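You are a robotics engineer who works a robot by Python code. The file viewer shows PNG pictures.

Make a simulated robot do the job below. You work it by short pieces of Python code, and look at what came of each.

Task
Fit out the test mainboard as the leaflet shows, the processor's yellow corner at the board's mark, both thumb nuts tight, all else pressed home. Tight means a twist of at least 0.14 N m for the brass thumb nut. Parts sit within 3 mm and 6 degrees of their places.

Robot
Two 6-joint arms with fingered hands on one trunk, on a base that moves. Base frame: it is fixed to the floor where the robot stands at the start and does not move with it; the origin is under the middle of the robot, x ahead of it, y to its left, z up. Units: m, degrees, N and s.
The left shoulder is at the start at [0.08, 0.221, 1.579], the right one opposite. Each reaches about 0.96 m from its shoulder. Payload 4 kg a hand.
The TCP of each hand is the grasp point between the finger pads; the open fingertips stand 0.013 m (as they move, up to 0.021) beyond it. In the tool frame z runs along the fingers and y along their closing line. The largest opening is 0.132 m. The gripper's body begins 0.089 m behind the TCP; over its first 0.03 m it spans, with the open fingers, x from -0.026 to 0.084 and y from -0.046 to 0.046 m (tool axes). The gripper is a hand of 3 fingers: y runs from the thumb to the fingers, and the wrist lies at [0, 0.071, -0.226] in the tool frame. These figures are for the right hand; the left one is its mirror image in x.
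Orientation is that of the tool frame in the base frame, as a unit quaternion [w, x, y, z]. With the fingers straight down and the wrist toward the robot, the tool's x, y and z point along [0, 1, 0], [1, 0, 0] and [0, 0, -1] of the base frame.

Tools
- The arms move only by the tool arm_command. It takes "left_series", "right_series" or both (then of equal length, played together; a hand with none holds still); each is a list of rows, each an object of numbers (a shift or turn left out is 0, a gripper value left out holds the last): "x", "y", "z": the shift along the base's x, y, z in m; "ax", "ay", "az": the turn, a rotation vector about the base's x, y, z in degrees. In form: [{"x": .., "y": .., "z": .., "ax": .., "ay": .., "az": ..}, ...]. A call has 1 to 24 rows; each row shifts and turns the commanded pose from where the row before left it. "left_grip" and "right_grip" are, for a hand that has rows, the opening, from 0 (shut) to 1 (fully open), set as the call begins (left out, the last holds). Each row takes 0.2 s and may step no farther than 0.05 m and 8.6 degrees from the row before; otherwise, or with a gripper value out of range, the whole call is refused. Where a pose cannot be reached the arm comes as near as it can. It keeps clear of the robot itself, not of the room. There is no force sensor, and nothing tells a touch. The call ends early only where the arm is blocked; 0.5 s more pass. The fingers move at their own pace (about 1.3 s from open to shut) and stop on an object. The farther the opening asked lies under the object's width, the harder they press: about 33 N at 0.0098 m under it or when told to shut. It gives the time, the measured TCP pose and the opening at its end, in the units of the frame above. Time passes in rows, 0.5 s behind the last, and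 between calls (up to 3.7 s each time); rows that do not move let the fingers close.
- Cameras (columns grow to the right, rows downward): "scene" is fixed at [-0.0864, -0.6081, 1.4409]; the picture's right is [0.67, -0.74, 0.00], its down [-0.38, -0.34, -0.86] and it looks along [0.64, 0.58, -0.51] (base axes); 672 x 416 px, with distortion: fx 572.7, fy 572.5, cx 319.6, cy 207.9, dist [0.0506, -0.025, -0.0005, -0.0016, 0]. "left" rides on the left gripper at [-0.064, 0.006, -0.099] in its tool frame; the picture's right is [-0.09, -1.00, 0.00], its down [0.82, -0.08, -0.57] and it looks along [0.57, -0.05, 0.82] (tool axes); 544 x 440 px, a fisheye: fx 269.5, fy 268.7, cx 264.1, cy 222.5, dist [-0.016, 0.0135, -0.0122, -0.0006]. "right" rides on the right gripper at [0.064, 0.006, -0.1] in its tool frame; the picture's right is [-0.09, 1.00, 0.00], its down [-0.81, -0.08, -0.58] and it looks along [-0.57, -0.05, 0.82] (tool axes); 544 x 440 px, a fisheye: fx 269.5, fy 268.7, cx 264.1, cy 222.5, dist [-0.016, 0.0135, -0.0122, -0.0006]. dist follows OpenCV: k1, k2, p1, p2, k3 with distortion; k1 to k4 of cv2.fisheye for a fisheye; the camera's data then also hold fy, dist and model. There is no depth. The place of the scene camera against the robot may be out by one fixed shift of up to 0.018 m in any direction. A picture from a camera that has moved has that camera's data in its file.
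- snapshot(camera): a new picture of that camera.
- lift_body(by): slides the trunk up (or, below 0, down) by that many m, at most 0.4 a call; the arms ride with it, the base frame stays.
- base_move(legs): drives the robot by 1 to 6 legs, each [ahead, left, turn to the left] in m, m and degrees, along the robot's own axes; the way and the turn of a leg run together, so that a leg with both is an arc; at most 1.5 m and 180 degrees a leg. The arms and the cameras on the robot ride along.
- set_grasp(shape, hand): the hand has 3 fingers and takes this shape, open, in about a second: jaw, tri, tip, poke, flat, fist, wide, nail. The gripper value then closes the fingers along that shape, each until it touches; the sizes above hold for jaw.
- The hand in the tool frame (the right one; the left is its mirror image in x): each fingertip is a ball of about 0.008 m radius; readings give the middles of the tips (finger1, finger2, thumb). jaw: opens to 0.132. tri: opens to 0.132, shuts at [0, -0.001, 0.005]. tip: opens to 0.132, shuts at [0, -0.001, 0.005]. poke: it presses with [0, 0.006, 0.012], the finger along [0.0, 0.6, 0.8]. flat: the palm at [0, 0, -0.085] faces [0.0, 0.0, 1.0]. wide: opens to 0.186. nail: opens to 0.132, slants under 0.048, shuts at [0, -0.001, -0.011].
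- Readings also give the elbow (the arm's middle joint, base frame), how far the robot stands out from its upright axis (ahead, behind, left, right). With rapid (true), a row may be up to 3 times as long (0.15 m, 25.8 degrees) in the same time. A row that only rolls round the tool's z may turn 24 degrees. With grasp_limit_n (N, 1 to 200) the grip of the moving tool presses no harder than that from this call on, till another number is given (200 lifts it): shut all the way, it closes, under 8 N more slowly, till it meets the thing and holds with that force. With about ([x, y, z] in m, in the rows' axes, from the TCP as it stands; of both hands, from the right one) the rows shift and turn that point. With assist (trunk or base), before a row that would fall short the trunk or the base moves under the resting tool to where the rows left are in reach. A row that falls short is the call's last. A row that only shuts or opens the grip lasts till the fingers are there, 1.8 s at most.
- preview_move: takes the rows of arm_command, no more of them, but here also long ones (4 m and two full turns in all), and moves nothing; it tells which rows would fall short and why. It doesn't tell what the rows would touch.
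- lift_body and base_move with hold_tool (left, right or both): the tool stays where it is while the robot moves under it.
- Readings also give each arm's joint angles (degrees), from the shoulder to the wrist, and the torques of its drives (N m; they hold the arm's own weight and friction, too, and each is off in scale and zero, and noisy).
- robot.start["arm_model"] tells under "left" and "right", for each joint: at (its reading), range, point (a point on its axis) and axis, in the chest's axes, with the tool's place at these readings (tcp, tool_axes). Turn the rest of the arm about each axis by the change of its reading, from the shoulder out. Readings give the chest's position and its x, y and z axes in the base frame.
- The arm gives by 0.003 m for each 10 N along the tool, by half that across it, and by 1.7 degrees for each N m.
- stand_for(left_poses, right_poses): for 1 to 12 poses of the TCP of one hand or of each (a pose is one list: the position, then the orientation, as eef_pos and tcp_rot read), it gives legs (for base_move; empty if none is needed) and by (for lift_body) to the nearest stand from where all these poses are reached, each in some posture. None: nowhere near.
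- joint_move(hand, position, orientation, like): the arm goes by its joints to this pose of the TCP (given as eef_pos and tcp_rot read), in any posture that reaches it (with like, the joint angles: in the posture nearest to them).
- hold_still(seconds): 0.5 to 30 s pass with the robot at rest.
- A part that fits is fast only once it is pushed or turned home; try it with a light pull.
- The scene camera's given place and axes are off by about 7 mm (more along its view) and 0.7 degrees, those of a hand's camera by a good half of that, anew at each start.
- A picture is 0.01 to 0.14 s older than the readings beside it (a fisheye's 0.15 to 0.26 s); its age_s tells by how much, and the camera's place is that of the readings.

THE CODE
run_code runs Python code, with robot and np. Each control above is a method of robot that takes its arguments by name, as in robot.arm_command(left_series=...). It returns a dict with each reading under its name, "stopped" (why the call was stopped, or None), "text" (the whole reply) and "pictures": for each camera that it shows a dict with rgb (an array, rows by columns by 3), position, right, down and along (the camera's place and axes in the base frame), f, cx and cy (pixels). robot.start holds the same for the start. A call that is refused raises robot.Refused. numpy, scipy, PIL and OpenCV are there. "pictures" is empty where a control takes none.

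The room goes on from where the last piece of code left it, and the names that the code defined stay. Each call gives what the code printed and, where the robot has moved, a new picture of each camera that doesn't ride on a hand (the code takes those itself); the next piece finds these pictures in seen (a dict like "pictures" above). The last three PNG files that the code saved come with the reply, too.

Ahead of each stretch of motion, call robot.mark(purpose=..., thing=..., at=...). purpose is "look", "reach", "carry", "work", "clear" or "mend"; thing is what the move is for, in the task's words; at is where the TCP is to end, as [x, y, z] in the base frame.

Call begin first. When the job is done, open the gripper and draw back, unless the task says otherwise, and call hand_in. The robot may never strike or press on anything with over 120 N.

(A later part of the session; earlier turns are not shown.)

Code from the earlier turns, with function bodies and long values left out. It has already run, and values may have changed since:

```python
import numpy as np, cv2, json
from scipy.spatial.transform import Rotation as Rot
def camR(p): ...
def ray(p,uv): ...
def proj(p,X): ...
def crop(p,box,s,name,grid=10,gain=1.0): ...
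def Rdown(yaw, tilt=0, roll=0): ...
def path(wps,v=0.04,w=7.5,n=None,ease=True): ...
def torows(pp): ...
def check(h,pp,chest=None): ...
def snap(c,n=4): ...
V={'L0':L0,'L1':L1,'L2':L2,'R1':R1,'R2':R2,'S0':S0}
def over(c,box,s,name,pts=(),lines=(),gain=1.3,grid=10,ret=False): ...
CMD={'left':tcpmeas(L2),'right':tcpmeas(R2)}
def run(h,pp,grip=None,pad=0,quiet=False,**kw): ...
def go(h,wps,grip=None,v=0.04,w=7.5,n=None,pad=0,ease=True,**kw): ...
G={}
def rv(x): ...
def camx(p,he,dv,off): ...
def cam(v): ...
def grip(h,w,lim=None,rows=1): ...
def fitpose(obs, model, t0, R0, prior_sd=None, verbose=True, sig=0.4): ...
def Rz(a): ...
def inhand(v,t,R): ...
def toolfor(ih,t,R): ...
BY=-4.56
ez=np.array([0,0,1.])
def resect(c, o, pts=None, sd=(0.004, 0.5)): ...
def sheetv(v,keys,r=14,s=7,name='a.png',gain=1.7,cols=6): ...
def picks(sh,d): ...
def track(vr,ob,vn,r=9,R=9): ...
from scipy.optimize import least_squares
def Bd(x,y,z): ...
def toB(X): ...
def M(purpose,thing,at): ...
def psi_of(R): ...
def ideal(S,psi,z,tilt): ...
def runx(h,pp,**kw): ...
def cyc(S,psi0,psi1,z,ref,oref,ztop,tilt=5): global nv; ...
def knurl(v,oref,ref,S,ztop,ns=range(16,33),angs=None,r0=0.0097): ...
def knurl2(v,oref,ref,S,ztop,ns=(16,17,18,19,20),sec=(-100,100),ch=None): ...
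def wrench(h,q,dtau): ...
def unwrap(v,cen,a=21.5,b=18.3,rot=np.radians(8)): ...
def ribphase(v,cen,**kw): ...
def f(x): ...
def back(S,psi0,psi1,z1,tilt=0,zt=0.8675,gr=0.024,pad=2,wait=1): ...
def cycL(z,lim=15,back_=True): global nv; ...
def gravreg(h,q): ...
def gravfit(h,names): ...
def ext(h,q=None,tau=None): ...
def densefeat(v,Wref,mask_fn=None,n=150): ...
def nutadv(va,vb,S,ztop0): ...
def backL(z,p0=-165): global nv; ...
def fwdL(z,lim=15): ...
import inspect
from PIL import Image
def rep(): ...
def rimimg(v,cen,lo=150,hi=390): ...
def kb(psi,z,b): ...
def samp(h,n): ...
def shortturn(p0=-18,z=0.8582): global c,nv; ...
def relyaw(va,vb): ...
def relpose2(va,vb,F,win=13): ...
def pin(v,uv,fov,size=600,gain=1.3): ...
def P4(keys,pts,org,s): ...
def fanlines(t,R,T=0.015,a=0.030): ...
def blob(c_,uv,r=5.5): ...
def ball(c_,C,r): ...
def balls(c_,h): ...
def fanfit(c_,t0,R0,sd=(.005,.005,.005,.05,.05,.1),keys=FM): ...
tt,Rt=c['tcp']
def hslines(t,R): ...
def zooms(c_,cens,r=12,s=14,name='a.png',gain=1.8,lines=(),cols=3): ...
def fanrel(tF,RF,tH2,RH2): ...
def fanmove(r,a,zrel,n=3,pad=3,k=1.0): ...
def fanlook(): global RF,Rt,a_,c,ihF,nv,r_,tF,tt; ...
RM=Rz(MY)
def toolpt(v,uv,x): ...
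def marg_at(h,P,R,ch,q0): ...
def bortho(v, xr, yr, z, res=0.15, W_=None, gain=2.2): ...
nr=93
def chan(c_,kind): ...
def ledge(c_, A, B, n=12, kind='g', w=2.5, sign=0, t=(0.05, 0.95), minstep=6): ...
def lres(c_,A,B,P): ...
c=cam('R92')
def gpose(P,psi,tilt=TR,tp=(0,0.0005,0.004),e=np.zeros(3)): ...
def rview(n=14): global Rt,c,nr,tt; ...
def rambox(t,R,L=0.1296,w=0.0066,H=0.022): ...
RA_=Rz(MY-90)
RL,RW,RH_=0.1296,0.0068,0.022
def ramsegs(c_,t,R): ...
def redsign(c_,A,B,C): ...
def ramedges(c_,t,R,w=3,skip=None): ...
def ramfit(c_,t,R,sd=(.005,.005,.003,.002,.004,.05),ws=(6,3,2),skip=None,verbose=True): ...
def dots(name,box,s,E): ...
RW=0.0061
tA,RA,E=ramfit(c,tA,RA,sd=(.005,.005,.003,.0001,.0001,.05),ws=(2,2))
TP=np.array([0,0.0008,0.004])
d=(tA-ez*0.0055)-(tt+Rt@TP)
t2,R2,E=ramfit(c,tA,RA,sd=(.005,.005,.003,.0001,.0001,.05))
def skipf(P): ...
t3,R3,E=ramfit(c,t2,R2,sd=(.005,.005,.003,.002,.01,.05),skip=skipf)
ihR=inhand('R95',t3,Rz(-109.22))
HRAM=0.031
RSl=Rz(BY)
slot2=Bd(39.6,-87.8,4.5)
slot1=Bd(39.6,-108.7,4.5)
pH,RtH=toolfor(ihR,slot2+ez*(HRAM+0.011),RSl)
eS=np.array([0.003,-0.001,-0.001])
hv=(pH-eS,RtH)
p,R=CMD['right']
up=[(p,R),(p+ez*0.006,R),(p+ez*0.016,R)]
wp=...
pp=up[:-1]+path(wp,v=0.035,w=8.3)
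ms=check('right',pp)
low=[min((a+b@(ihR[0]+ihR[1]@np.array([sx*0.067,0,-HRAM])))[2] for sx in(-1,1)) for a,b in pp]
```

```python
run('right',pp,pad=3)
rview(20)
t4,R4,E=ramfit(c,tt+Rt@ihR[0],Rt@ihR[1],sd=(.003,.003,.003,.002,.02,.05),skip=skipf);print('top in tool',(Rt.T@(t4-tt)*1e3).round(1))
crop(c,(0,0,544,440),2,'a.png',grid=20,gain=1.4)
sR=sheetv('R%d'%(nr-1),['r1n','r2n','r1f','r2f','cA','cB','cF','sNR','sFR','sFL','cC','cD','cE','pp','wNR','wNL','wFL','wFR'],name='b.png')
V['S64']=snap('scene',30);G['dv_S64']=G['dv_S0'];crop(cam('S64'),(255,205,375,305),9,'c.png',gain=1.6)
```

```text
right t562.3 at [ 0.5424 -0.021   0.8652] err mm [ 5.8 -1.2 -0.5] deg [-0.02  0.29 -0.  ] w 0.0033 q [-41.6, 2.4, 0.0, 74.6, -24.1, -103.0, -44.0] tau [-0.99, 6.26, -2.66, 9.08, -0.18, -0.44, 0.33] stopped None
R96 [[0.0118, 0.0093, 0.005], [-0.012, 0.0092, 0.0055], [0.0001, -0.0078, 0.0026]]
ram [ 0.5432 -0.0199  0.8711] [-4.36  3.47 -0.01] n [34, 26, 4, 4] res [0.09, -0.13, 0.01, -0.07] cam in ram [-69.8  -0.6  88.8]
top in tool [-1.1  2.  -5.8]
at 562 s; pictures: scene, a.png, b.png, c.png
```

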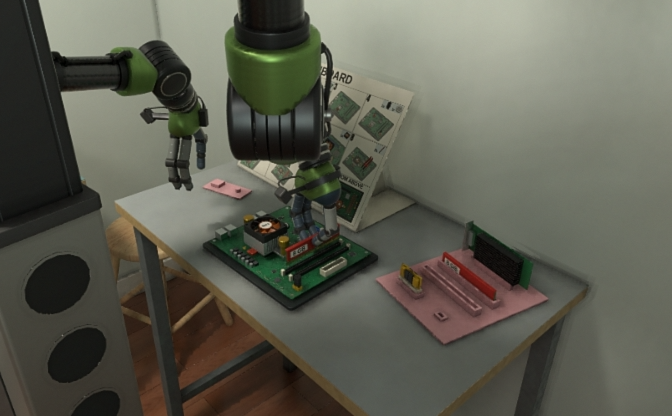

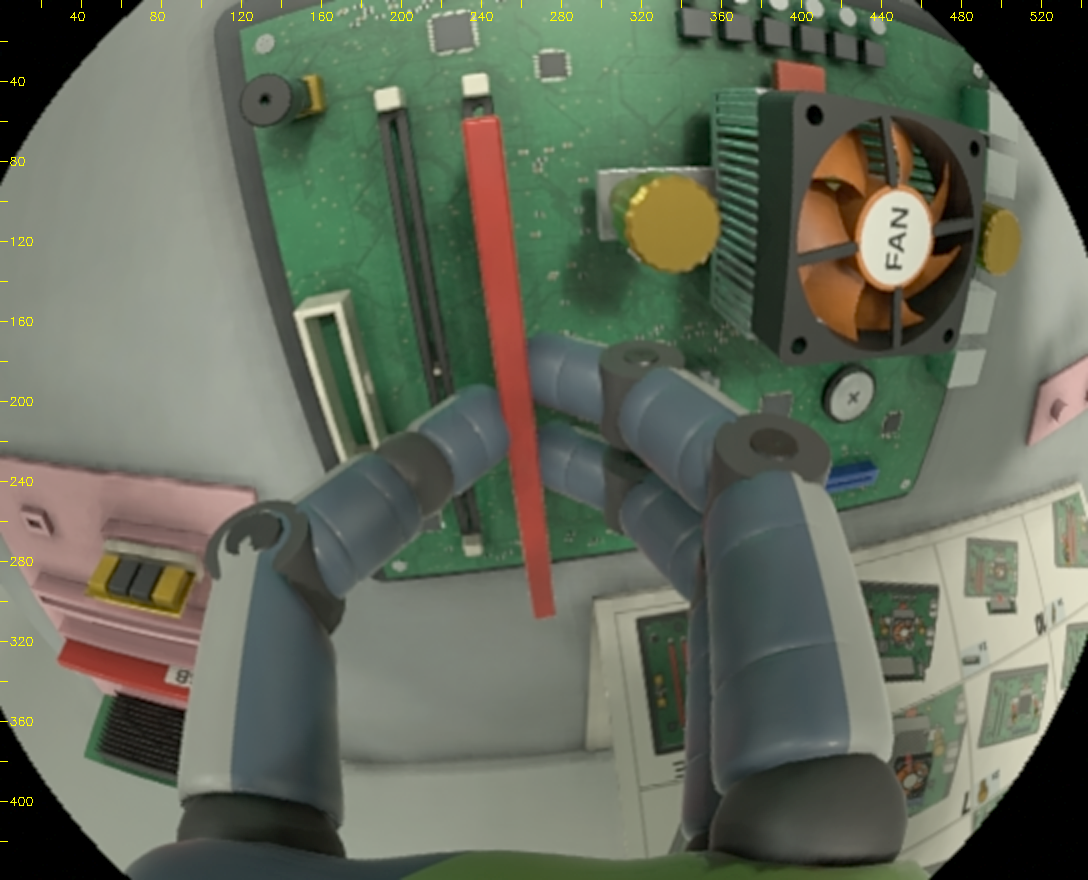

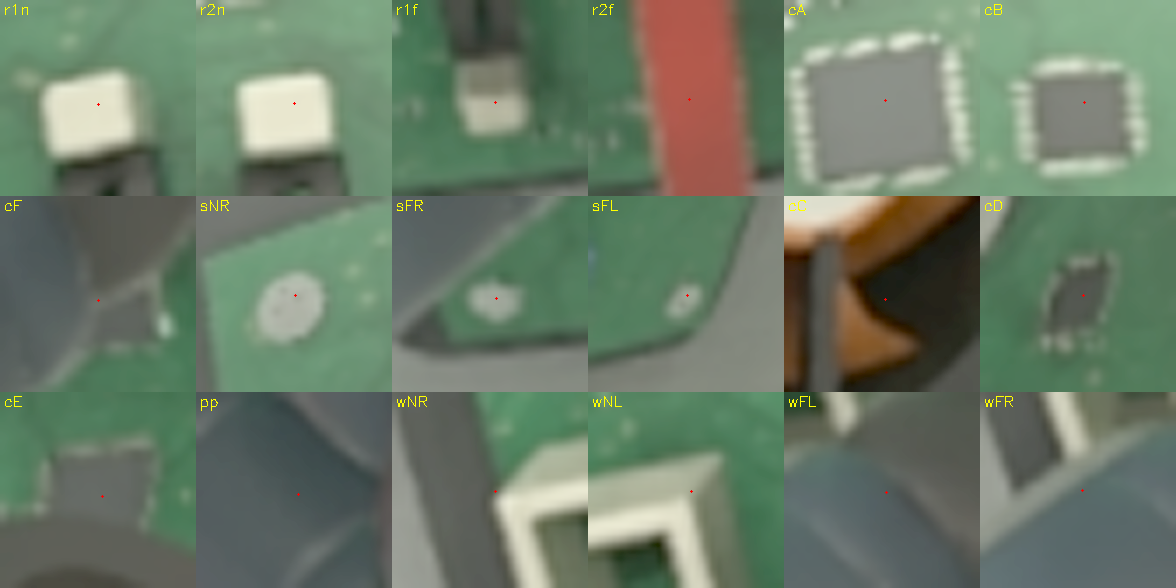

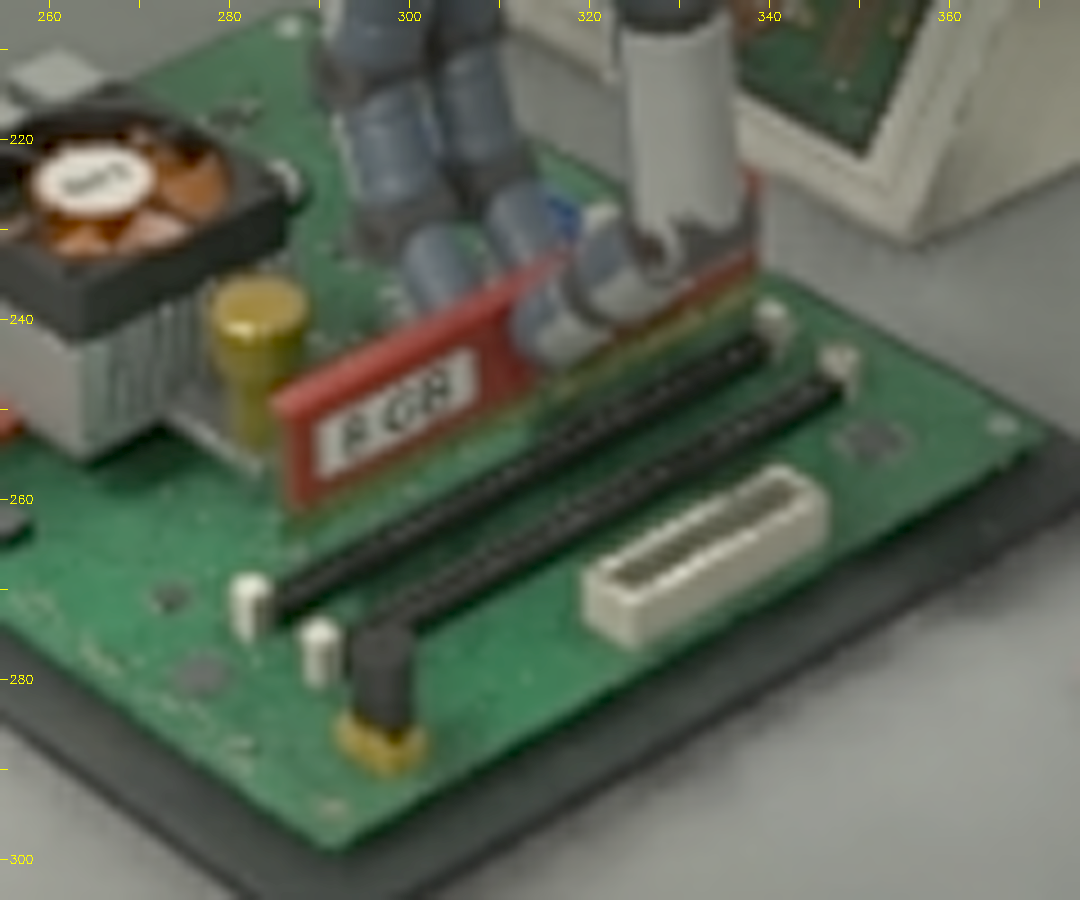

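```python
o96=picks(sR,dict(r1n=(88,116),r2n=(285,116),r1f=(495,113),cA=(880,113),cB=(1079,116),sNR=(290,307),sFR=(494,301),sFL=(684,300),cD=(1078,303),wNR=(496,499),wNL=(690,499)))
W,Rw=resect(c,o96)
oS=P4(['r2n','r1n','r2f','r1f','sNR','sFR','cA','cB','cF','sFL','wNL','wNR','wFL','wFR'],[(251,586),(320,632),(771,313),(838,358),(334,808),(1004,424),(200,677),(170,598),(870,441),(291,26),(583,573),(632,599),(780,463),(829,487)],(255,205),9)
def mapcam(c_,ob,sd=(.01,.5)):
    # the camera moved into the map's frame
    piv=np.mean([G[k] for k in ob],0);mod={k:np.array(G[k])-piv for k in ob}
    t,R=fitpose([(c_,ob)],mod,piv,np.eye(3),prior_sd=[sd[0]]*3+[np.radians(sd[1])]*3,verbose=False);d=dict(c_)
    d['position']=piv+R.T@(c_['position']-t)
    for k in('right','down','along'): d[k]=R.T@c_[k]
    if 'tcp' in c_ and c_['tcp'] is not None: d['tcp']=(piv+R.T@(c_['tcp'][0]-t),R.T@c_['tcp'][1])
    d['res']={k:(proj(d,G[k][None])[0]-ob[k]).round(1).tolist() for k in ob};return d
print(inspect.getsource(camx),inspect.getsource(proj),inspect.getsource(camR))
cm=mapcam(c,o96);csm=mapcam(cam('S64'),oS);print(cm['res'],csm['res'],cm['tcp'][0]-CMD['right'][0])
```

```text
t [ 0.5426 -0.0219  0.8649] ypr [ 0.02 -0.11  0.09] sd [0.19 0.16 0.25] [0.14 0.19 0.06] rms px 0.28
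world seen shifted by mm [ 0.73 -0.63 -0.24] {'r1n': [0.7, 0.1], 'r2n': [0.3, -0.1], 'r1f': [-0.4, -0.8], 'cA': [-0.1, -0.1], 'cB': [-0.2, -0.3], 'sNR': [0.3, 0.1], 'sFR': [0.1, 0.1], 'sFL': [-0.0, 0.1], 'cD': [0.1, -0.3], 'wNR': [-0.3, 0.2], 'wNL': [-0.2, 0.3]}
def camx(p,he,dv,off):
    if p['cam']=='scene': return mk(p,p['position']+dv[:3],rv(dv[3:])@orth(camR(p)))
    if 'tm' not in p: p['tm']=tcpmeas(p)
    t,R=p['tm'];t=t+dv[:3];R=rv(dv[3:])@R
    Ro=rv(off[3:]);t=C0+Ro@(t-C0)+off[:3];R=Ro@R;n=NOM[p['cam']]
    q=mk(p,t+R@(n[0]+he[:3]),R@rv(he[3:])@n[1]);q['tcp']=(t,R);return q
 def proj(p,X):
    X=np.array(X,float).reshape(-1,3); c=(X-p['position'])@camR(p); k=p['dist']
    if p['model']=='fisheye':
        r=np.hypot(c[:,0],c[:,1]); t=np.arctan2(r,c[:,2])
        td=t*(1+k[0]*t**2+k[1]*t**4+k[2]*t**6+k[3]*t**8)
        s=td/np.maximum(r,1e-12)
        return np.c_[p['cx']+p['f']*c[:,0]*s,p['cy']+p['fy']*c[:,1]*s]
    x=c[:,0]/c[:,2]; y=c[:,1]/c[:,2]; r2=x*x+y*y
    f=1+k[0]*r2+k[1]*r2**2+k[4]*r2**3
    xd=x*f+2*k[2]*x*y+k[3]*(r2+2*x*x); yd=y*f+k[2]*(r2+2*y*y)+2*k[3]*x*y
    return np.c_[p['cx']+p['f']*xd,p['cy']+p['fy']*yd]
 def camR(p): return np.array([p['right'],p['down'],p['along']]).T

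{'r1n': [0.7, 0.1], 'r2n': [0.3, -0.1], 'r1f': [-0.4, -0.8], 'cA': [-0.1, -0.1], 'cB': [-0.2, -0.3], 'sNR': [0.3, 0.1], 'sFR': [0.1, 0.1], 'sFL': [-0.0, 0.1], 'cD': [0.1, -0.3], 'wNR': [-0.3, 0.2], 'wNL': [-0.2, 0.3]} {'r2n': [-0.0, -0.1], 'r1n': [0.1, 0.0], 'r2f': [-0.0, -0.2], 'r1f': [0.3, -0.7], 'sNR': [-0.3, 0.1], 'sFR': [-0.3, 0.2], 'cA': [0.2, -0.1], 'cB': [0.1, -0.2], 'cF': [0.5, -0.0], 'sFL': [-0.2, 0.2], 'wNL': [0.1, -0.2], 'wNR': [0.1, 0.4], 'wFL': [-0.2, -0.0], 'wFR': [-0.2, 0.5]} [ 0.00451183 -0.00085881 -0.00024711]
at 562 s; pictures: none, as the robot has not moved
```

```python
def ssegs(Hs):
    a=np.array
    return [(a([-RL/2,RW/2,0]),a([RL/2,RW/2,0]),a([0,0,-.01]),(0.03,0.24),10),(a([-RL/2,-RW/2,-Hs]),a([RL/2,-RW/2,-Hs]),a([0,0,-.01]),(0.03,0.40),14),(a([-RL/2,-RW/2,-Hs]),a([RL/2,-RW/2,-Hs]),a([0,0,-.01]),(0.75,0.97),8),
            (a([-RL/2,RW/2,0]),a([-RL/2,RW/2,-Hs]),a([0,0,-.01]),(0.15,0.8),8),(a([RL/2,-RW/2,0]),a([RL/2,-RW/2,-Hs]),a([0,0,-.01]),(0.15,0.85),6)]
def ramfit2(cm,csm,t,R,Hs=0.024,sdH=0.003,sdr=0.05,verbose=True):
    t0,R0=t,R;x=np.zeros(7);tt_,Rt_=cm['tcp']
    def skip(P):
        m=np.zeros(len(P),bool)
        for t_ in cm['st']['right_fingertips']: m|=np.linalg.norm(P-proj(cm,(tt_+Rt_@np.array(t_))[None])[0],axis=1)<24
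        return m
    for w in(3,2,1.5):
        E=ramedges(cm,t,R,w,skip);H_=Hs+x[6]
        ES=[ledge(csm,t+R@a,t+R@b,n=n,kind='red',w=w,sign=redsign(csm,t+R@a,t+R@b,t+R@C),t=tr,minstep=4) for a,b,C,tr,n in ssegs(H_)]
        def f(x):
            t_,R_=t0+R0@x[:3],R0@rv(x[3:6])
            r1=[lres(cm,t_+R_@a,t_+R_@b,P) for (a,b),P in zip(ramsegs(cm,t_,R_),E)];r2=[lres(csm,t_+R_@s[0],t_+R_@s[1],P) for s,P in zip(ssegs(Hs+x[6]),ES)]
            return np.r_[np.concatenate(r1[:2])/0.5,np.concatenate(r1[2:])/0.25,np.concatenate(r2)/0.25,x/np.array([.01,.01,.01,sdr,.1,.1,sdH])]
        s=least_squares(f,x,x_scale=1e-3,loss='soft_l1');x=s.x;t,R=t0+R0@x[:3],R0@rv(x[3:6])
    sd=np.sqrt(np.diag(np.linalg.inv(s.jac.T@s.jac)))
    if verbose:
        print('Hs %.1f'%((Hs+x[6])*1e3),'sd',(sd[[0,1,2,6]]*1e3).round(2),np.degrees(sd[3:6]).round(2),'n',[len(P) for P in E+ES])
        print('  res',[float(np.median(lres(cm,t+R@a,t+R@b,P)).round(2)) if len(P) else None for (a,b),P in zip(ramsegs(cm,t,R),E)],[float(np.median(lres(csm,t+R@s_[0],t+R@s_[1],P)).round(2)) if len(P) else None for s_,P in zip(ssegs(Hs+x[6]),ES)])
        print('  top',toB(t)[0].round(2),'rot',np.degrees(Rot.from_matrix(Rz(-BY)@R).as_rotvec()).round(2),'in tool',(Rt_.T@(t-tt_)*1e3).round(1))
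    return t,R,E,ES,Hs+x[6]
t5,R5,E,ES,Hs=ramfit2(cm,csm,cm['tcp'][0]+cm['tcp'][1]@ihR[0],cm['tcp'][1]@ihR[1])
bx_=np.array([275,215,350,275]);over(csm,bx_,14,'a.png',gain=1.6,lines=rambox(t5,R5,w=RW,H=Hs));dots('a.png',bx_,14,ES)
def face(c_,t,R,y,res=0.12,xr=(-72,72),zr=(-40,4),gain=1.8):
    xs=np.arange(*xr,res);zs=np.arange(zr[1],zr[0],-res);X,Z=np.meshgrid(xs,zs);P=t+np.c_[X.ravel(),np.full(X.size,y),Z.ravel()]*1e-3@R.T
    m=proj(c_,P).reshape(*X.shape,2).astype(np.float32);im=cv2.remap(c_['rgb'],m[...,0],m[...,1],cv2.INTER_LANCZOS4);im=np.ascontiguousarray((255*(im/255.)**(1/gain)).clip(0,255).astype(np.uint8))
    for x in range(-70,71,10):
        if xr[0]<x<xr[1]: u=int((x-xr[0])/res);cv2.line(im,(u,0),(u,8),(255,255,0),1);cv2.putText(im,str(x),(u-10,20),0,.38,(255,255,0),1)
    for z in range(-100,11,10):
        if zr[0]<z<zr[1]: u=int((zr[1]-z)/res);cv2.line(im,(0,u),(8,u),(255,255,0),1);cv2.putText(im,str(z),(10,u+4),0,.38,(255,255,0),1)
    return im
Image.fromarray(face(csm,t5,R5,-0.6)).save('b.png')
```

```text
Hs 25.0 sd [0.05 0.05 0.12 0.23] [0.17 0.11 0.05] n [32, 26, 4, 4, 10, 14, 6, 8, 4]
  res [-0.03, -0.02, -0.14, -0.03] [-0.03, 0.06, -0.13, -1.05, -0.42]
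  top [ 41.2 -87.2  47.9] rot [-2.52  0.43  0.18] in tool [-0.2  1.9 -2.8]
at 562 s; pictures: a.png, b.png
```

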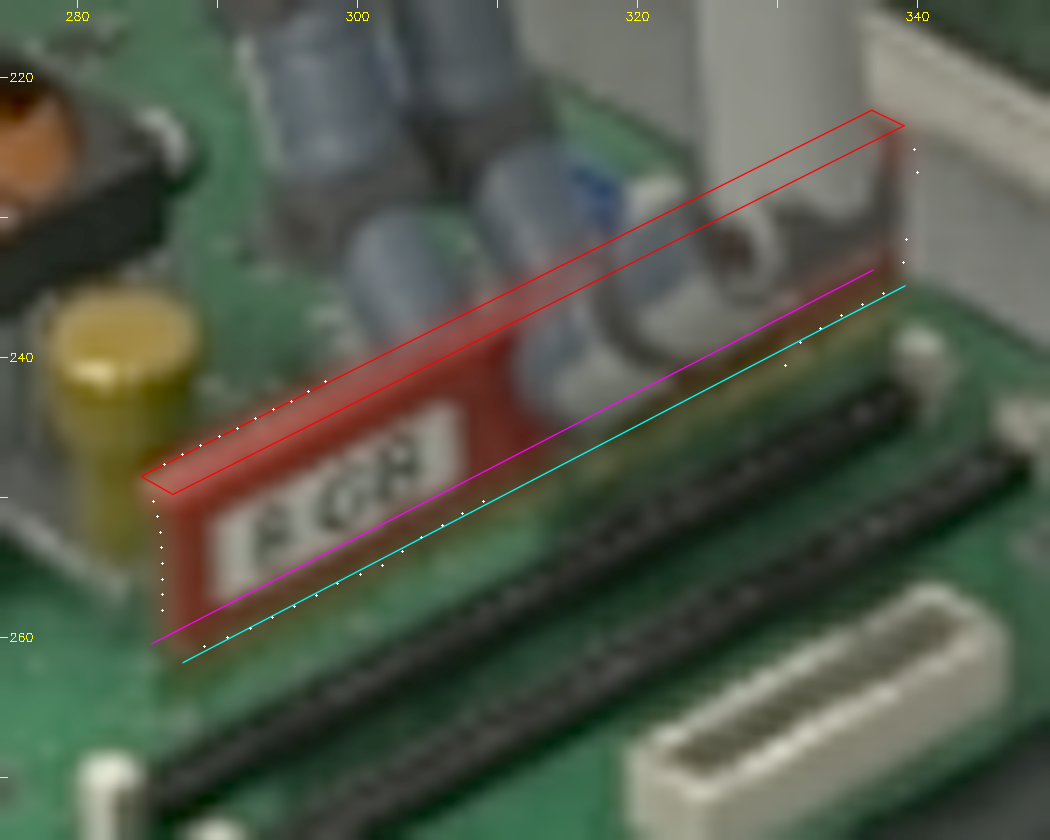

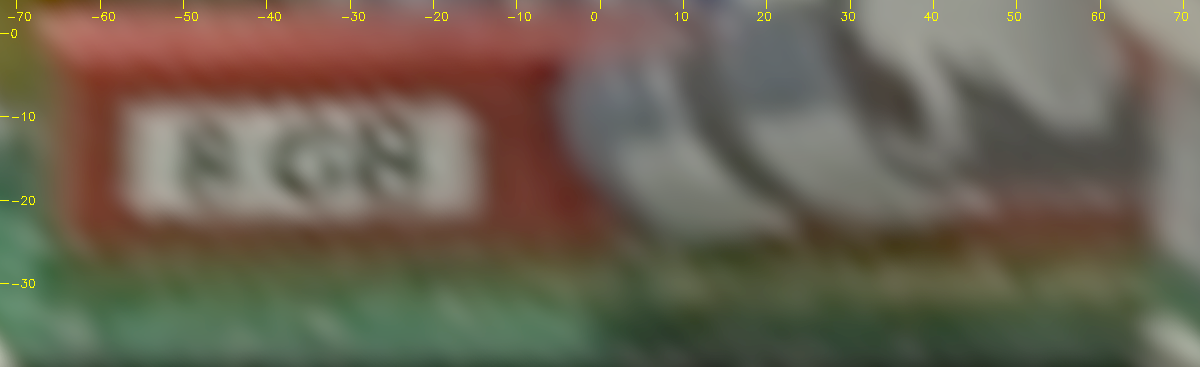

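```python
def slotlines(s,L=0.1337,w=0.0018,Wo=0.0076):
    q=lambda x,y:s+Rz(BY)@np.array([x,y,0])
    return [[q(-L/2,-w/2),q(L/2,-w/2),q(L/2,w/2),q(-L/2,w/2),q(-L/2,-w/2)],[q(-L/2-.0025,-Wo/2),q(L/2+.0025,-Wo/2),q(L/2+.0025,Wo/2),q(-L/2-.0025,Wo/2),q(-L/2-.0025,-Wo/2)]]
a=over(cam('R95'),(220,40,270,170),8,'a.png',gain=1.2);b=over(cm,(220,40,270,170),8,'a.png',gain=1.2);d=over(cm,(220,40,270,170),8,'a.png',gain=1.2,lines=rambox(t5,R5,w=RW,H=0.025))
Image.fromarray(np.hstack([a,b,d])).save('a.png')
a=over(cm,(180,30,260,90),14,'b.png',gain=2.0,lines=slotlines(slot2)+slotlines(slot1))
b=over(cm,(205,160,275,290),8,'c.png',gain=2.0,lines=slotlines(slot1))
```

```text
at 562 s; pictures: a.png, b.png, c.png
```

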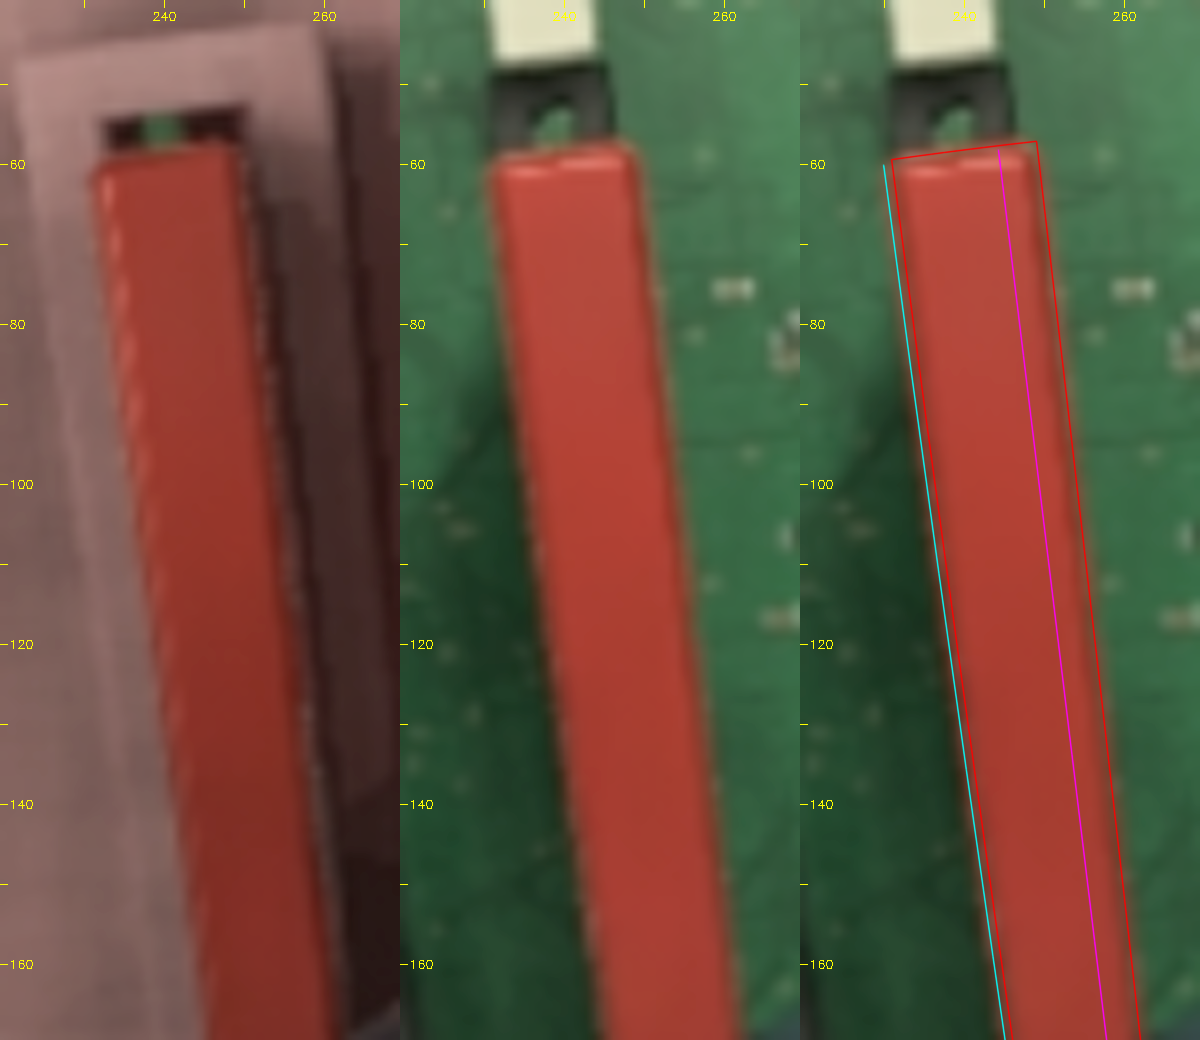

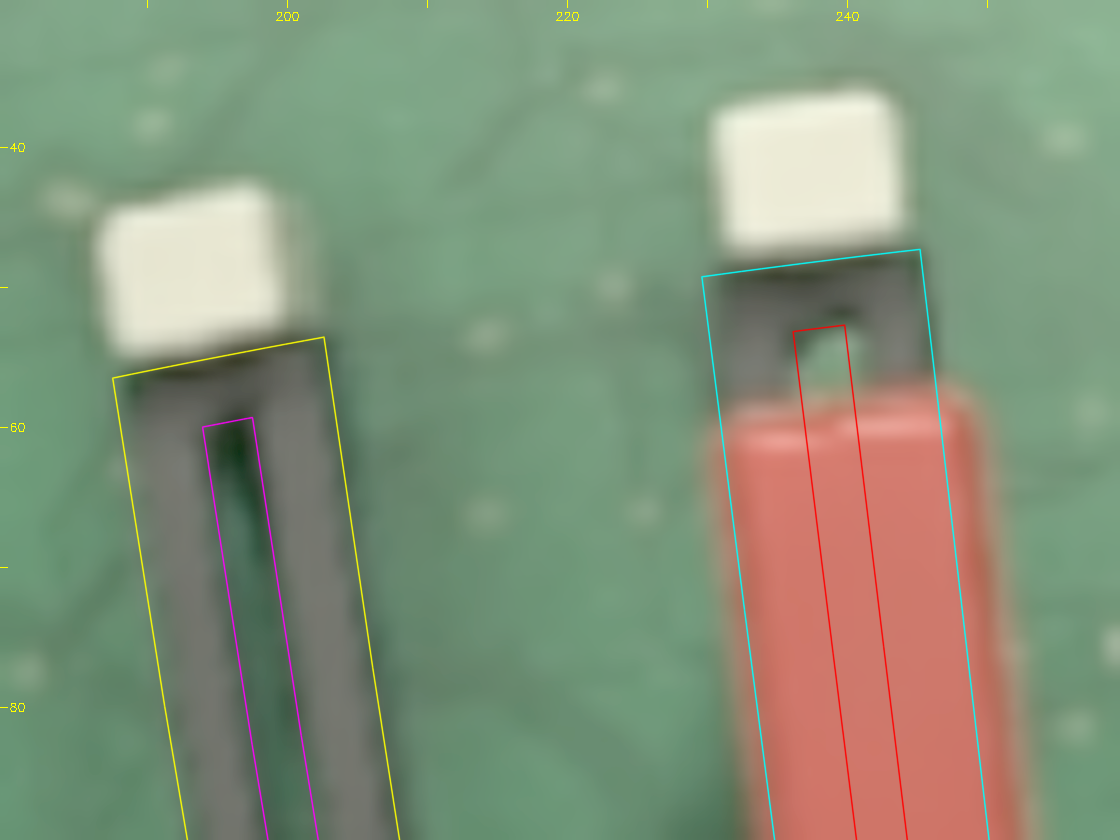

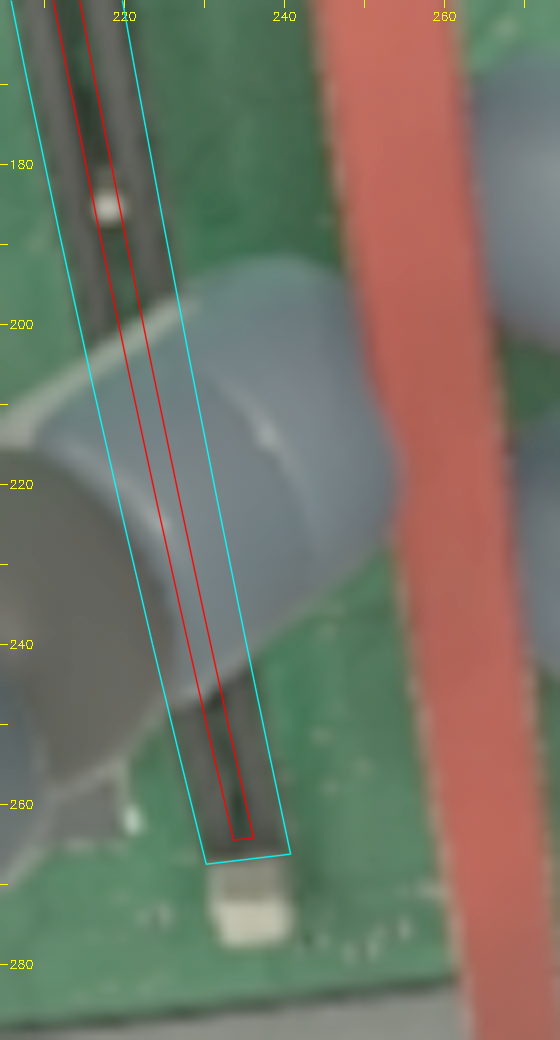

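```python
def labedges(c_,t,R,lb,w=2.0):
    x0,x1,z0,z1=lb;q=lambda x,z:t+R@np.array([x,-RW/2,z]);C=q((x0+x1)/2,(z0+z1)/2);out=[]
    for A,B,n in((q(x0,z0),q(x0,z1),6),(q(x1,z0),q(x1,z1),6),(q(x0,z0),q(x1,z0),14),(q(x0,z1),q(x1,z1),14)):
        out.append(ledge(c_,A,B,n=n,kind='g',w=w,sign=redsign(c_,A,B,C),t=(0.25,0.75) if n==6 else (0.05,0.95),minstep=4))
    return out
def labfit(c_,t,R,lb):
    for it in range(3):
        E=labedges(c_,t,R,lb);o=R.T@(c_['position']-t);new=[]
        for i,P in enumerate(E):
            if not len(P): new.append(lb[i]);continue
            d=ray(c_,P)@R;X=o+d*((-RW/2-o[1])/d[:,1])[:,None];new.append(float(np.median(X[:,0 if i<2 else 2])))
        lb=new
    return (np.array(lb)*1e3).round(2),[len(P) for P in E]
lb0=[-0.057,-0.015,-0.008,-0.0215]
for v in('R3','R2','R91'):
    for xm in(0.6845,0.7237):
        t_,R_,E_=ramfit(cam(v),RM@np.array([xm,-0.0269,0.838]),RA_,sd=(.003,.0015,.0005,.0001,.0001,.01),ws=(2,2),verbose=False) if False else (RM@np.array([xm,-0.0269,0.838]),RA_,0)
        print(v,xm,labfit(cam(v),t_,R_,lb0))
for v in('R93','R94'):
    c_=cam(v);t_=tA+RM@[0.0395,0,0]
    # top far edge and ends only
    print(v,labfit(c_,t_,RA,lb0))
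for xm in(0.6845,0.7237): print('S63',labfit(cam('S63'),RM@np.array([xm,-0.0269,0.838]),RA_,lb0))
for ro in(-3,-1.5,0,1.5):
    Rr=Rz(BY+0.18)@rv(np.radians([ro,0.43,0]));print(ro,labfit(csm,t5,Rr,lb0))
a=face(cam('R3'),RM@np.array([0.6845,-0.0269,0.838]),RA_,-3.05,gain=1.3);b=face(cam('S63'),RM@np.array([0.6845,-0.0269,0.838]),RA_,-3.05,gain=1.3);d=face(csm,t5,Rz(BY+0.18)@rv(np.radians([-1,0.43,0])),-3.05,gain=1.3)
Image.fromarray(np.vstack([a,b,d])).save('a.png')
```

```text
R3 0.6845 (array([-57.94, -15.  ,  -6.46, -18.52]), [6, 0, 14, 11])
R3 0.7237 (array([-57.46, -17.04,  -5.68, -23.11]), [6, 6, 14, 8])
R2 0.6845 (array([-58.03, -15.  ,  -5.62, -17.82]), [6, 0, 14, 13])
R2 0.7237 (array([-57.36, -16.98,  -4.42, -22.18]), [6, 6, 14, 11])
R91 0.6845 (array([-59.35, -18.16,  -6.38, -18.27]), [6, 6, 14, 12])
R91 0.7237 (array([-57.84, -14.61,  -4.91, -21.5 ]), [6, 1, 14, 0])
R93 (array([-57.  , -15.  ,  -4.03, -21.5 ]), [0, 0, 13, 0])
R94 (array([-57.  , -15.  ,  -8.47, -21.5 ]), [0, 0, 2, 0])
S63 (array([-58.22, -17.25,  -4.91, -18.22]), [6, 6, 14, 11])
S63 (array([-56.94, -16.88,  -3.95, -17.6 ]), [6, 6, 14, 7])
-3 (array([-58.28, -17.71,  -6.55, -19.63]), [6, 6, 14, 14])
-1.5 (array([-58.  , -17.42,  -6.6 , -19.98]), [6, 6, 14, 14])
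0 (array([-57.72, -17.08,  -6.65, -20.36]), [6, 6, 14, 14])
1.5 (array([-57.43, -16.74,  -6.71, -20.77]), [6, 6, 14, 14])
at 562 s; pictures: a.png
```

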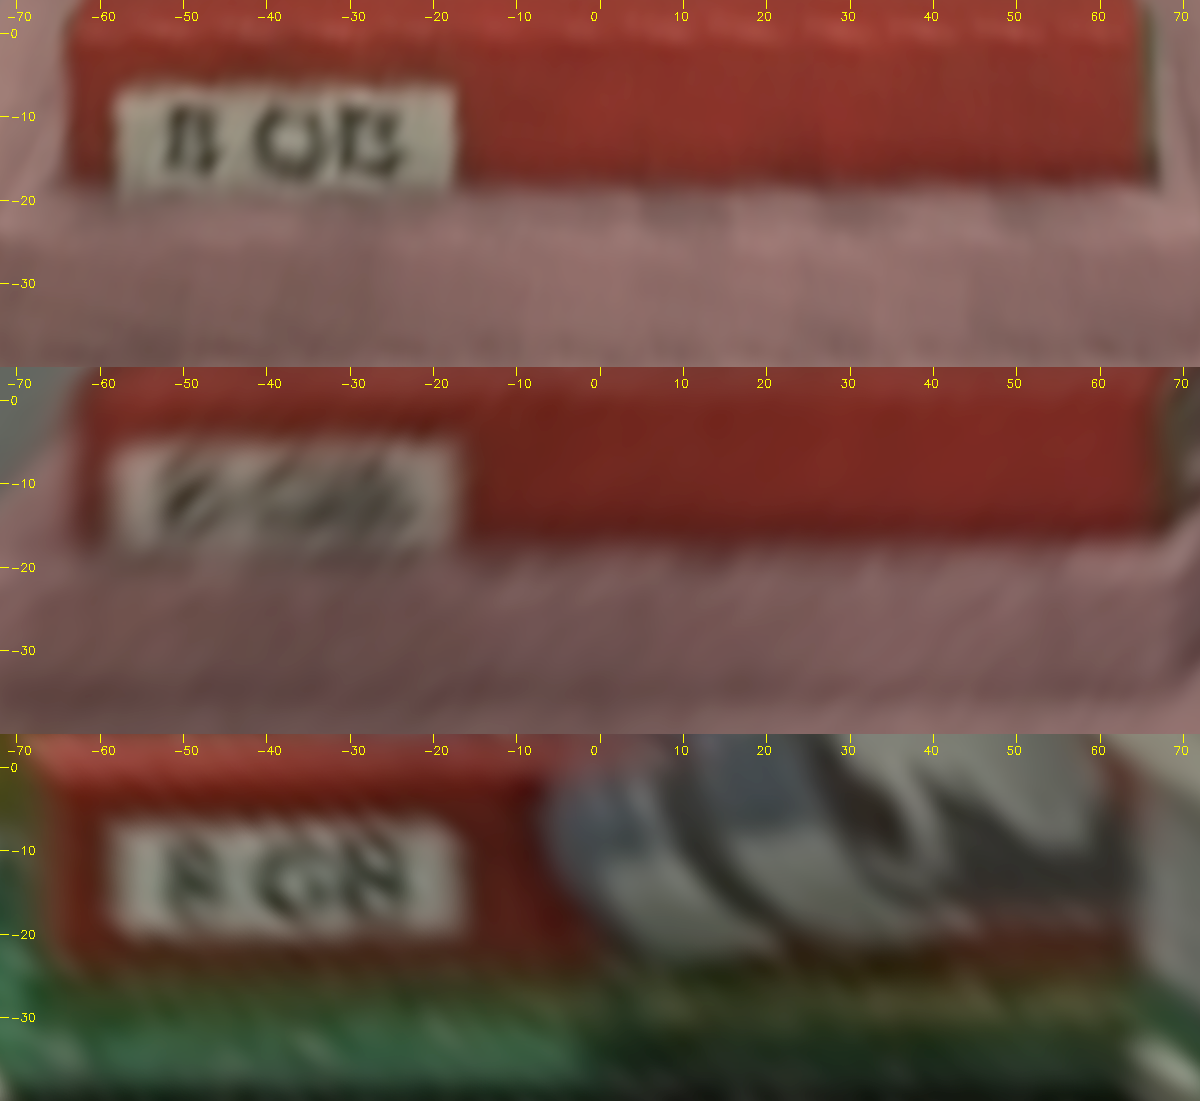

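```python
HRAM=0.0315;slot2=Bd(39.6,-87.7,4.5);slot1=Bd(39.6,-108.65,4.5)
tR=t5-Rz(BY)@[0,0.0002,0];RR=Rz(BY+0.18)@rv(np.radians([-0.7,0.43,0]))
ihR=(cm['tcp'][1].T@(tR-cm['tcp'][0]),cm['tcp'][1].T@RR);print(ihR[0]*1e3)
def partrel(t,R,slot,H,Rs):
    b=t-R@ez*H;r=Rs.T@(b-slot);a=np.degrees(Rot.from_matrix(Rs.T@R).as_rotvec());print('bottom rel slot mm',(r*1e3).round(2),'rot',a.round(2));return r,a
def partmove(ih,H,Rs,r,a,zrel,n=3,pad=3,k=1.0,off=(0,0),h='right',lat=0.5):
    p,R=CMD[h];b=p+R@(ih[0]-ih[1]@ez*H);Q=rv(-np.radians(Rs@a)*k);d=Rs@(np.array([off[0],off[1],zrel])-r)
    tgt=(b+Q@(p-b)+d,Q@R);mid=(tgt[0]-np.r_[0,0,d[2]]*lat,tgt[1])
    go(h,[mid,tgt],n=n,pad=pad)
r_,a_=partrel(tR,RR,slot2,HRAM,RSl)
partmove(ihR,HRAM,RSl,r_,a_,0.0018)
def ramlook(slot,ref='R96',ob=None,roll=None,scene=True):
    global cm,csm,tR,RR,ihR,r_,a_,ns,E,ES
    v=rview(16);o=track(ref,o96 if ob is None else ob,v);cm=mapcam(c,o);print('  n',len(o),'max res',max(np.hypot(*e) for e in cm['res'].values()).round(1),'true-cmd',((cm['tcp'][0]-CMD['right'][0])*1e3).round(2),'ext',ext('right')[0])
    s='S%d'%ns;ns+=1;V[s]=snap('scene',24);csm=dict(csm);csm['rgb']=V[s]['rgb']
    t_,R_=cm['tcp'][0]+cm['tcp'][1]@ihR[0],cm['tcp'][1]@ihR[1]
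    tR,RR,E,ES,H_=ramfit2(cm,csm,t_,R_,Hs=HS,sdH=0.0002,sdr=0.002)
    print('  label',labfit(csm,tR,RR,lb0)[0])
    r_,a_=partrel(tR,RR,slot,HRAM,RSl)
    a=over(cm,(215,30,275,110),8,'a.png',gain=1.6,lines=slotlines(slot));b=over(csm,(275,215,355,295),8,'a.png',gain=1.6);Image.fromarray(np.hstack([a,b])).save('a.png')
ns=65;HS=0.0254
RW=0.00645
ramlook(slot2)
```

```text
[-0.22142394  1.74335002 -2.84929712]
bottom rel slot mm [ 1.35 -0.09 11.9 ] rot [-0.7   0.43  0.18]
right t563.6 at [ 0.5398 -0.0203  0.8558] err mm [ 4.8 -0.3  0.3] deg [-0.02  0.06  0.04] w 0.004 q [-41.7, 2.1, 0.0, 73.4, -23.7, -100.8, -42.8] tau [-0.67, 6.67, -2.46, 7.98, -0.37, -0.57, 0.3] stopped None
R97 [[0.0118, 0.0093, 0.005], [-0.012, 0.0092, 0.0055], [0.0001, -0.0078, 0.0026]]
  n 11 max res 1.3 true-cmd [ 3.82 -0.89  0.42] ext [ 0.04 -0.79  1.35  0.03  0.06  0.03]
Hs 25.0 sd [0.05 0.03 0.12 0.22] [0.12 0.11 0.04] n [34, 26, 4, 4, 10, 14, 2, 8, 6]
  res [-0.07, 0.04, -0.12, -0.02] [0.01, -0.04, -0.09, -0.98, -0.15]
  top [ 38.9 -87.9  38.6] rot [-0.01  0.14 -0.02] in tool [-0.2  1.6 -3. ]
  label [-58.   -17.28  -6.32 -19.97]
bottom rel slot mm [-0.83 -0.2   2.58] rot [-0.01  0.14 -0.02]
at 564 s; pictures: scene, a.png
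```

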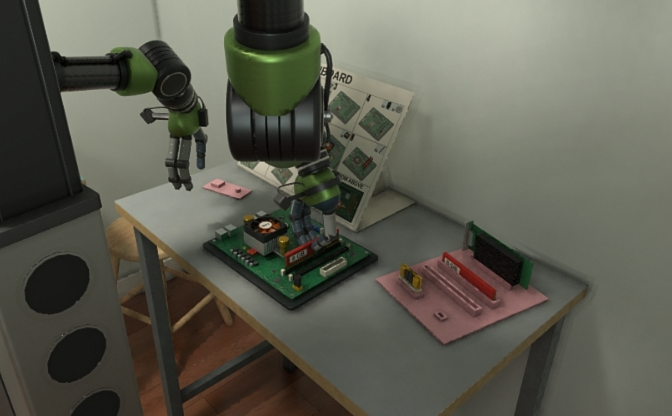

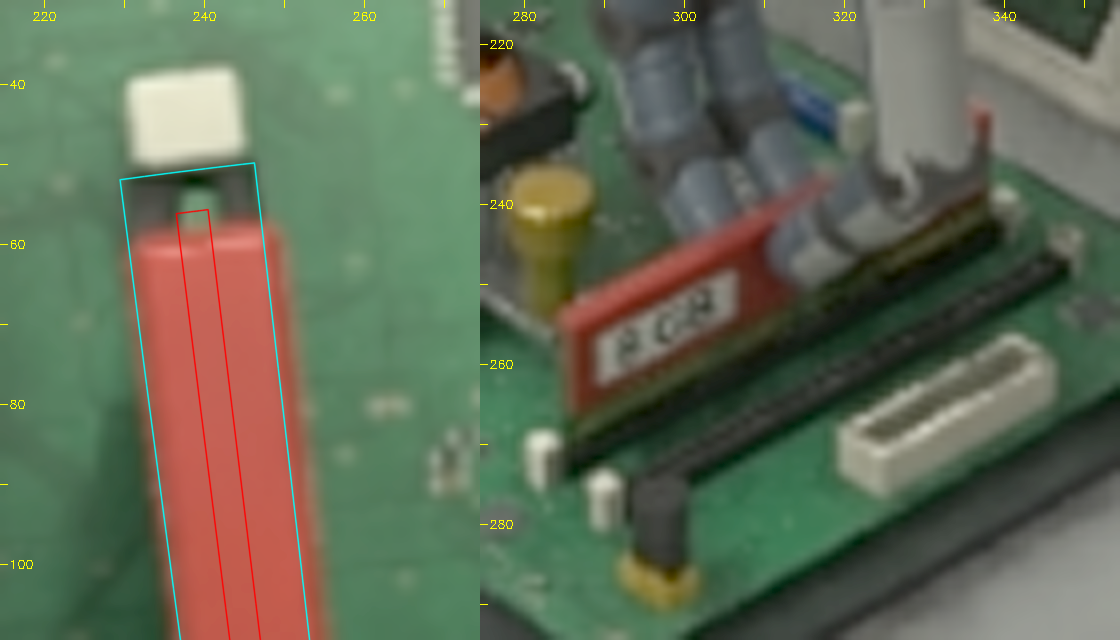

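```python
M('work','memory stick',CMD['right'][0]-ez*0.008)
p,R=CMD['right'];d=RSl@np.array([0.0007,0.0002,0])
run('right',[(p,R),(p+d-ez*0.001,R),(p+d-ez*0.003,R),(p+d-ez*0.0055,R)],pad=3)
ramlook(slot2)
```

```text
right t564.9 at [ 0.5404 -0.0214  0.853 ] err mm [ 4.6 -1.6  3. ] deg [-0.03 -0.06  0.26] w 0.0039 q [-41.7, 2.5, 0.0, 72.4, -23.7, -100.2, -42.6] tau [-1.64, 4.46, -2.35, 5.04, 0.08, 0.12, 0.4] stopped None
R98 [[0.0118, 0.0093, 0.005], [-0.012, 0.0092, 0.0055], [0.0001, -0.0078, 0.0026]]
  n 10 max res 1.0 true-cmd [ 3.88 -0.73  2.91] ext [ 0.39  1.65 -9.91 -0.21 -0.06  0.03]
Hs 25.1 sd [0.05 0.03 0.11 0.21] [0.12 0.1  0.04] n [34, 26, 4, 4, 10, 14, 2, 8, 6]
  res [-0.04, 0.03, -0.14, -0.02] [0.06, -0.05, 0.1, -0.85, -0.16]
  top [ 39.7 -87.6  35.9] rot [-0.04  0.1  -0.14] in tool [-0.2  1.6 -3.3]
  label [-58.05 -17.38  -6.23 -20.06]
bottom rel slot mm [ 0.01  0.09 -0.09] rot [-0.04  0.1  -0.14]
at 565 s; pictures: scene, a.png
```

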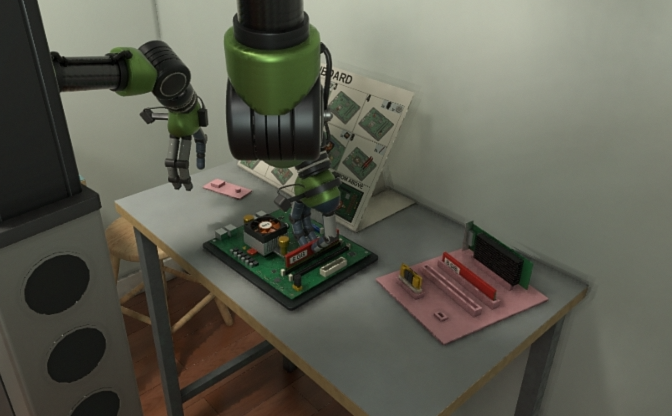

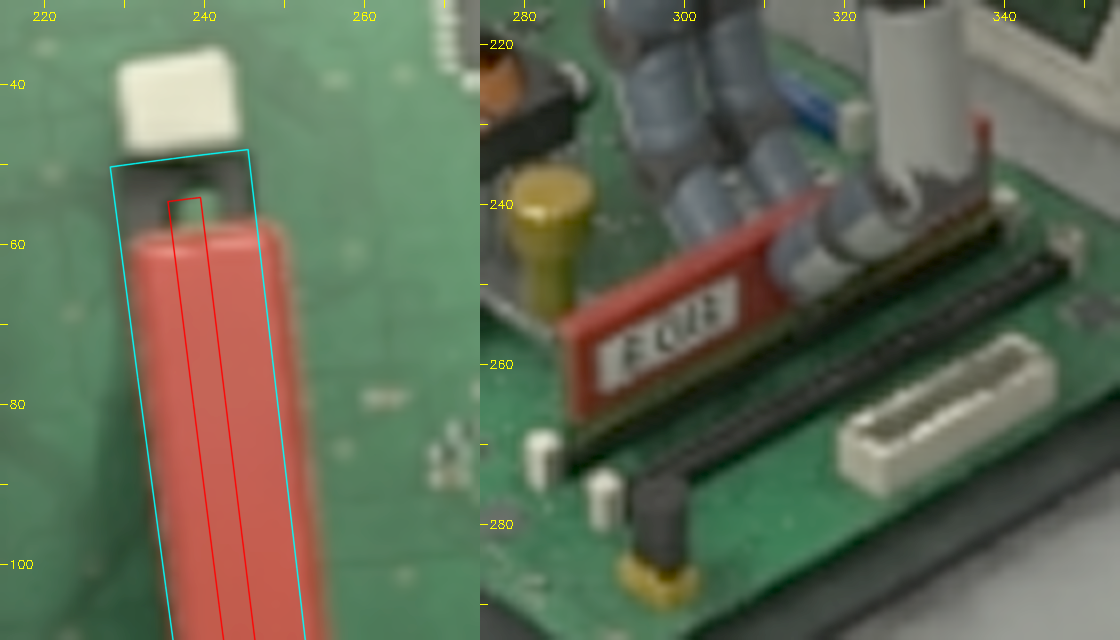

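```python
p,R=CMD['right']
run('right',[(p,R),(p-ez*0.002,R),(p-ez*0.004,R),(p-ez*0.0055,R)],pad=4)
ramlook(slot2)
```

```text
right t566.4 at [ 0.5398 -0.0201  0.8506] err mm [ 4.  -0.3  6.1] deg [-0.03 -0.06  0.26] w 0.0043 q [-41.7, 2.8, 0.0, 71.5, -23.7, -99.6, -42.4] tau [-1.15, 3.5, -2.4, 2.64, 0.52, 1.01, 0.41] stopped None
R99 [[0.0124, 0.0091, 0.0041], [-0.0119, 0.0093, 0.0044], [0.0001, -0.0078, 0.0026]]
  n 9 max res 1.2 true-cmd [ 4.03 -0.43  5.84] ext [  3.22   3.14 -20.35  -0.14   0.26   0.05]
Hs 25.3 sd [0.05 0.03 0.11 0.17] [0.12 0.1  0.04] n [33, 26, 4, 4, 10, 14, 3, 8, 6]
  res [0.01, -0.09, -0.13, 0.0] [0.06, -0.04, 0.12, -0.85, -0.32]
  top [ 39.7 -87.5  33.9] rot [-0.02 -0.2  -0.18] in tool [-0.1  1.4 -3.8]
  label [-57.93 -17.38  -6.28 -20.04]
bottom rel slot mm [ 0.18  0.2  -2.15] rot [-0.02 -0.2  -0.18]
at 566 s; pictures: scene, a.png
```

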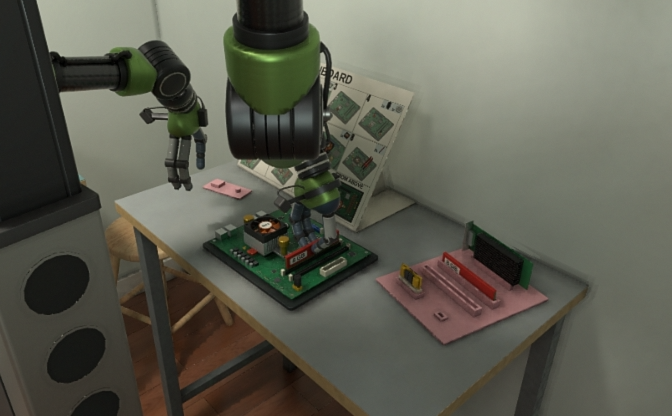

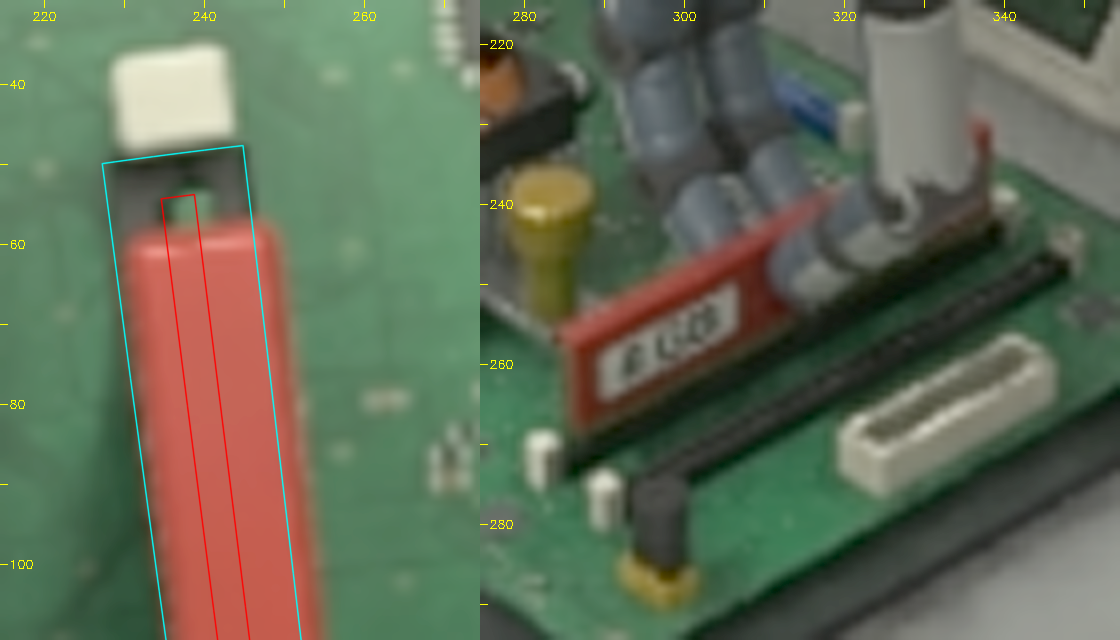

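```python
p,R=CMD['right']
run('right',[(p,R),(p-ez*0.002,R),(p-ez*0.004,R),(p-ez*0.006,R)],pad=4,grasp_limit_n=200)
ramlook(slot2)
```

```text
right t567.9 at [ 0.5402 -0.0194  0.8455] err mm [4.4 0.4 7. ] deg [0.09 0.05 0.15] w 0.0068 q [-41.7, 3.2, 0.0, 70.2, -23.6, -98.6, -42.0] tau [-0.28, 2.65, -2.59, 1.22, 0.17, 0.95, 0.47] stopped None
R100 [[0.0125, 0.0102, 0.0051], [-0.0118, 0.01, 0.0055], [-0.0005, -0.0061, 0.001]]
  n 9 max res 1.3 true-cmd [4.47 0.68 7.  ] ext [  4.79   1.47 -23.85  -0.19   0.41   0.05]
Hs 26.9 sd [0.1  0.07 0.13 0.28] [0.12 0.14 0.1 ] n [25, 0, 4, 3, 10, 14, 0, 8, 4]
  res [0.13, None, 0.01, -0.02] [-0.11, 0.07, None, -0.28, 0.66]
  top [ 40.3 -87.   31.4] rot [0.05 1.4  0.08] in tool [-0.5  1.  -6.3]
  label [-59.17 -19.31  -5.54 -20.85]
bottom rel slot mm [-0.04  0.71 -4.59] rot [0.05 1.4  0.08]
at 568 s; pictures: scene, a.png
```

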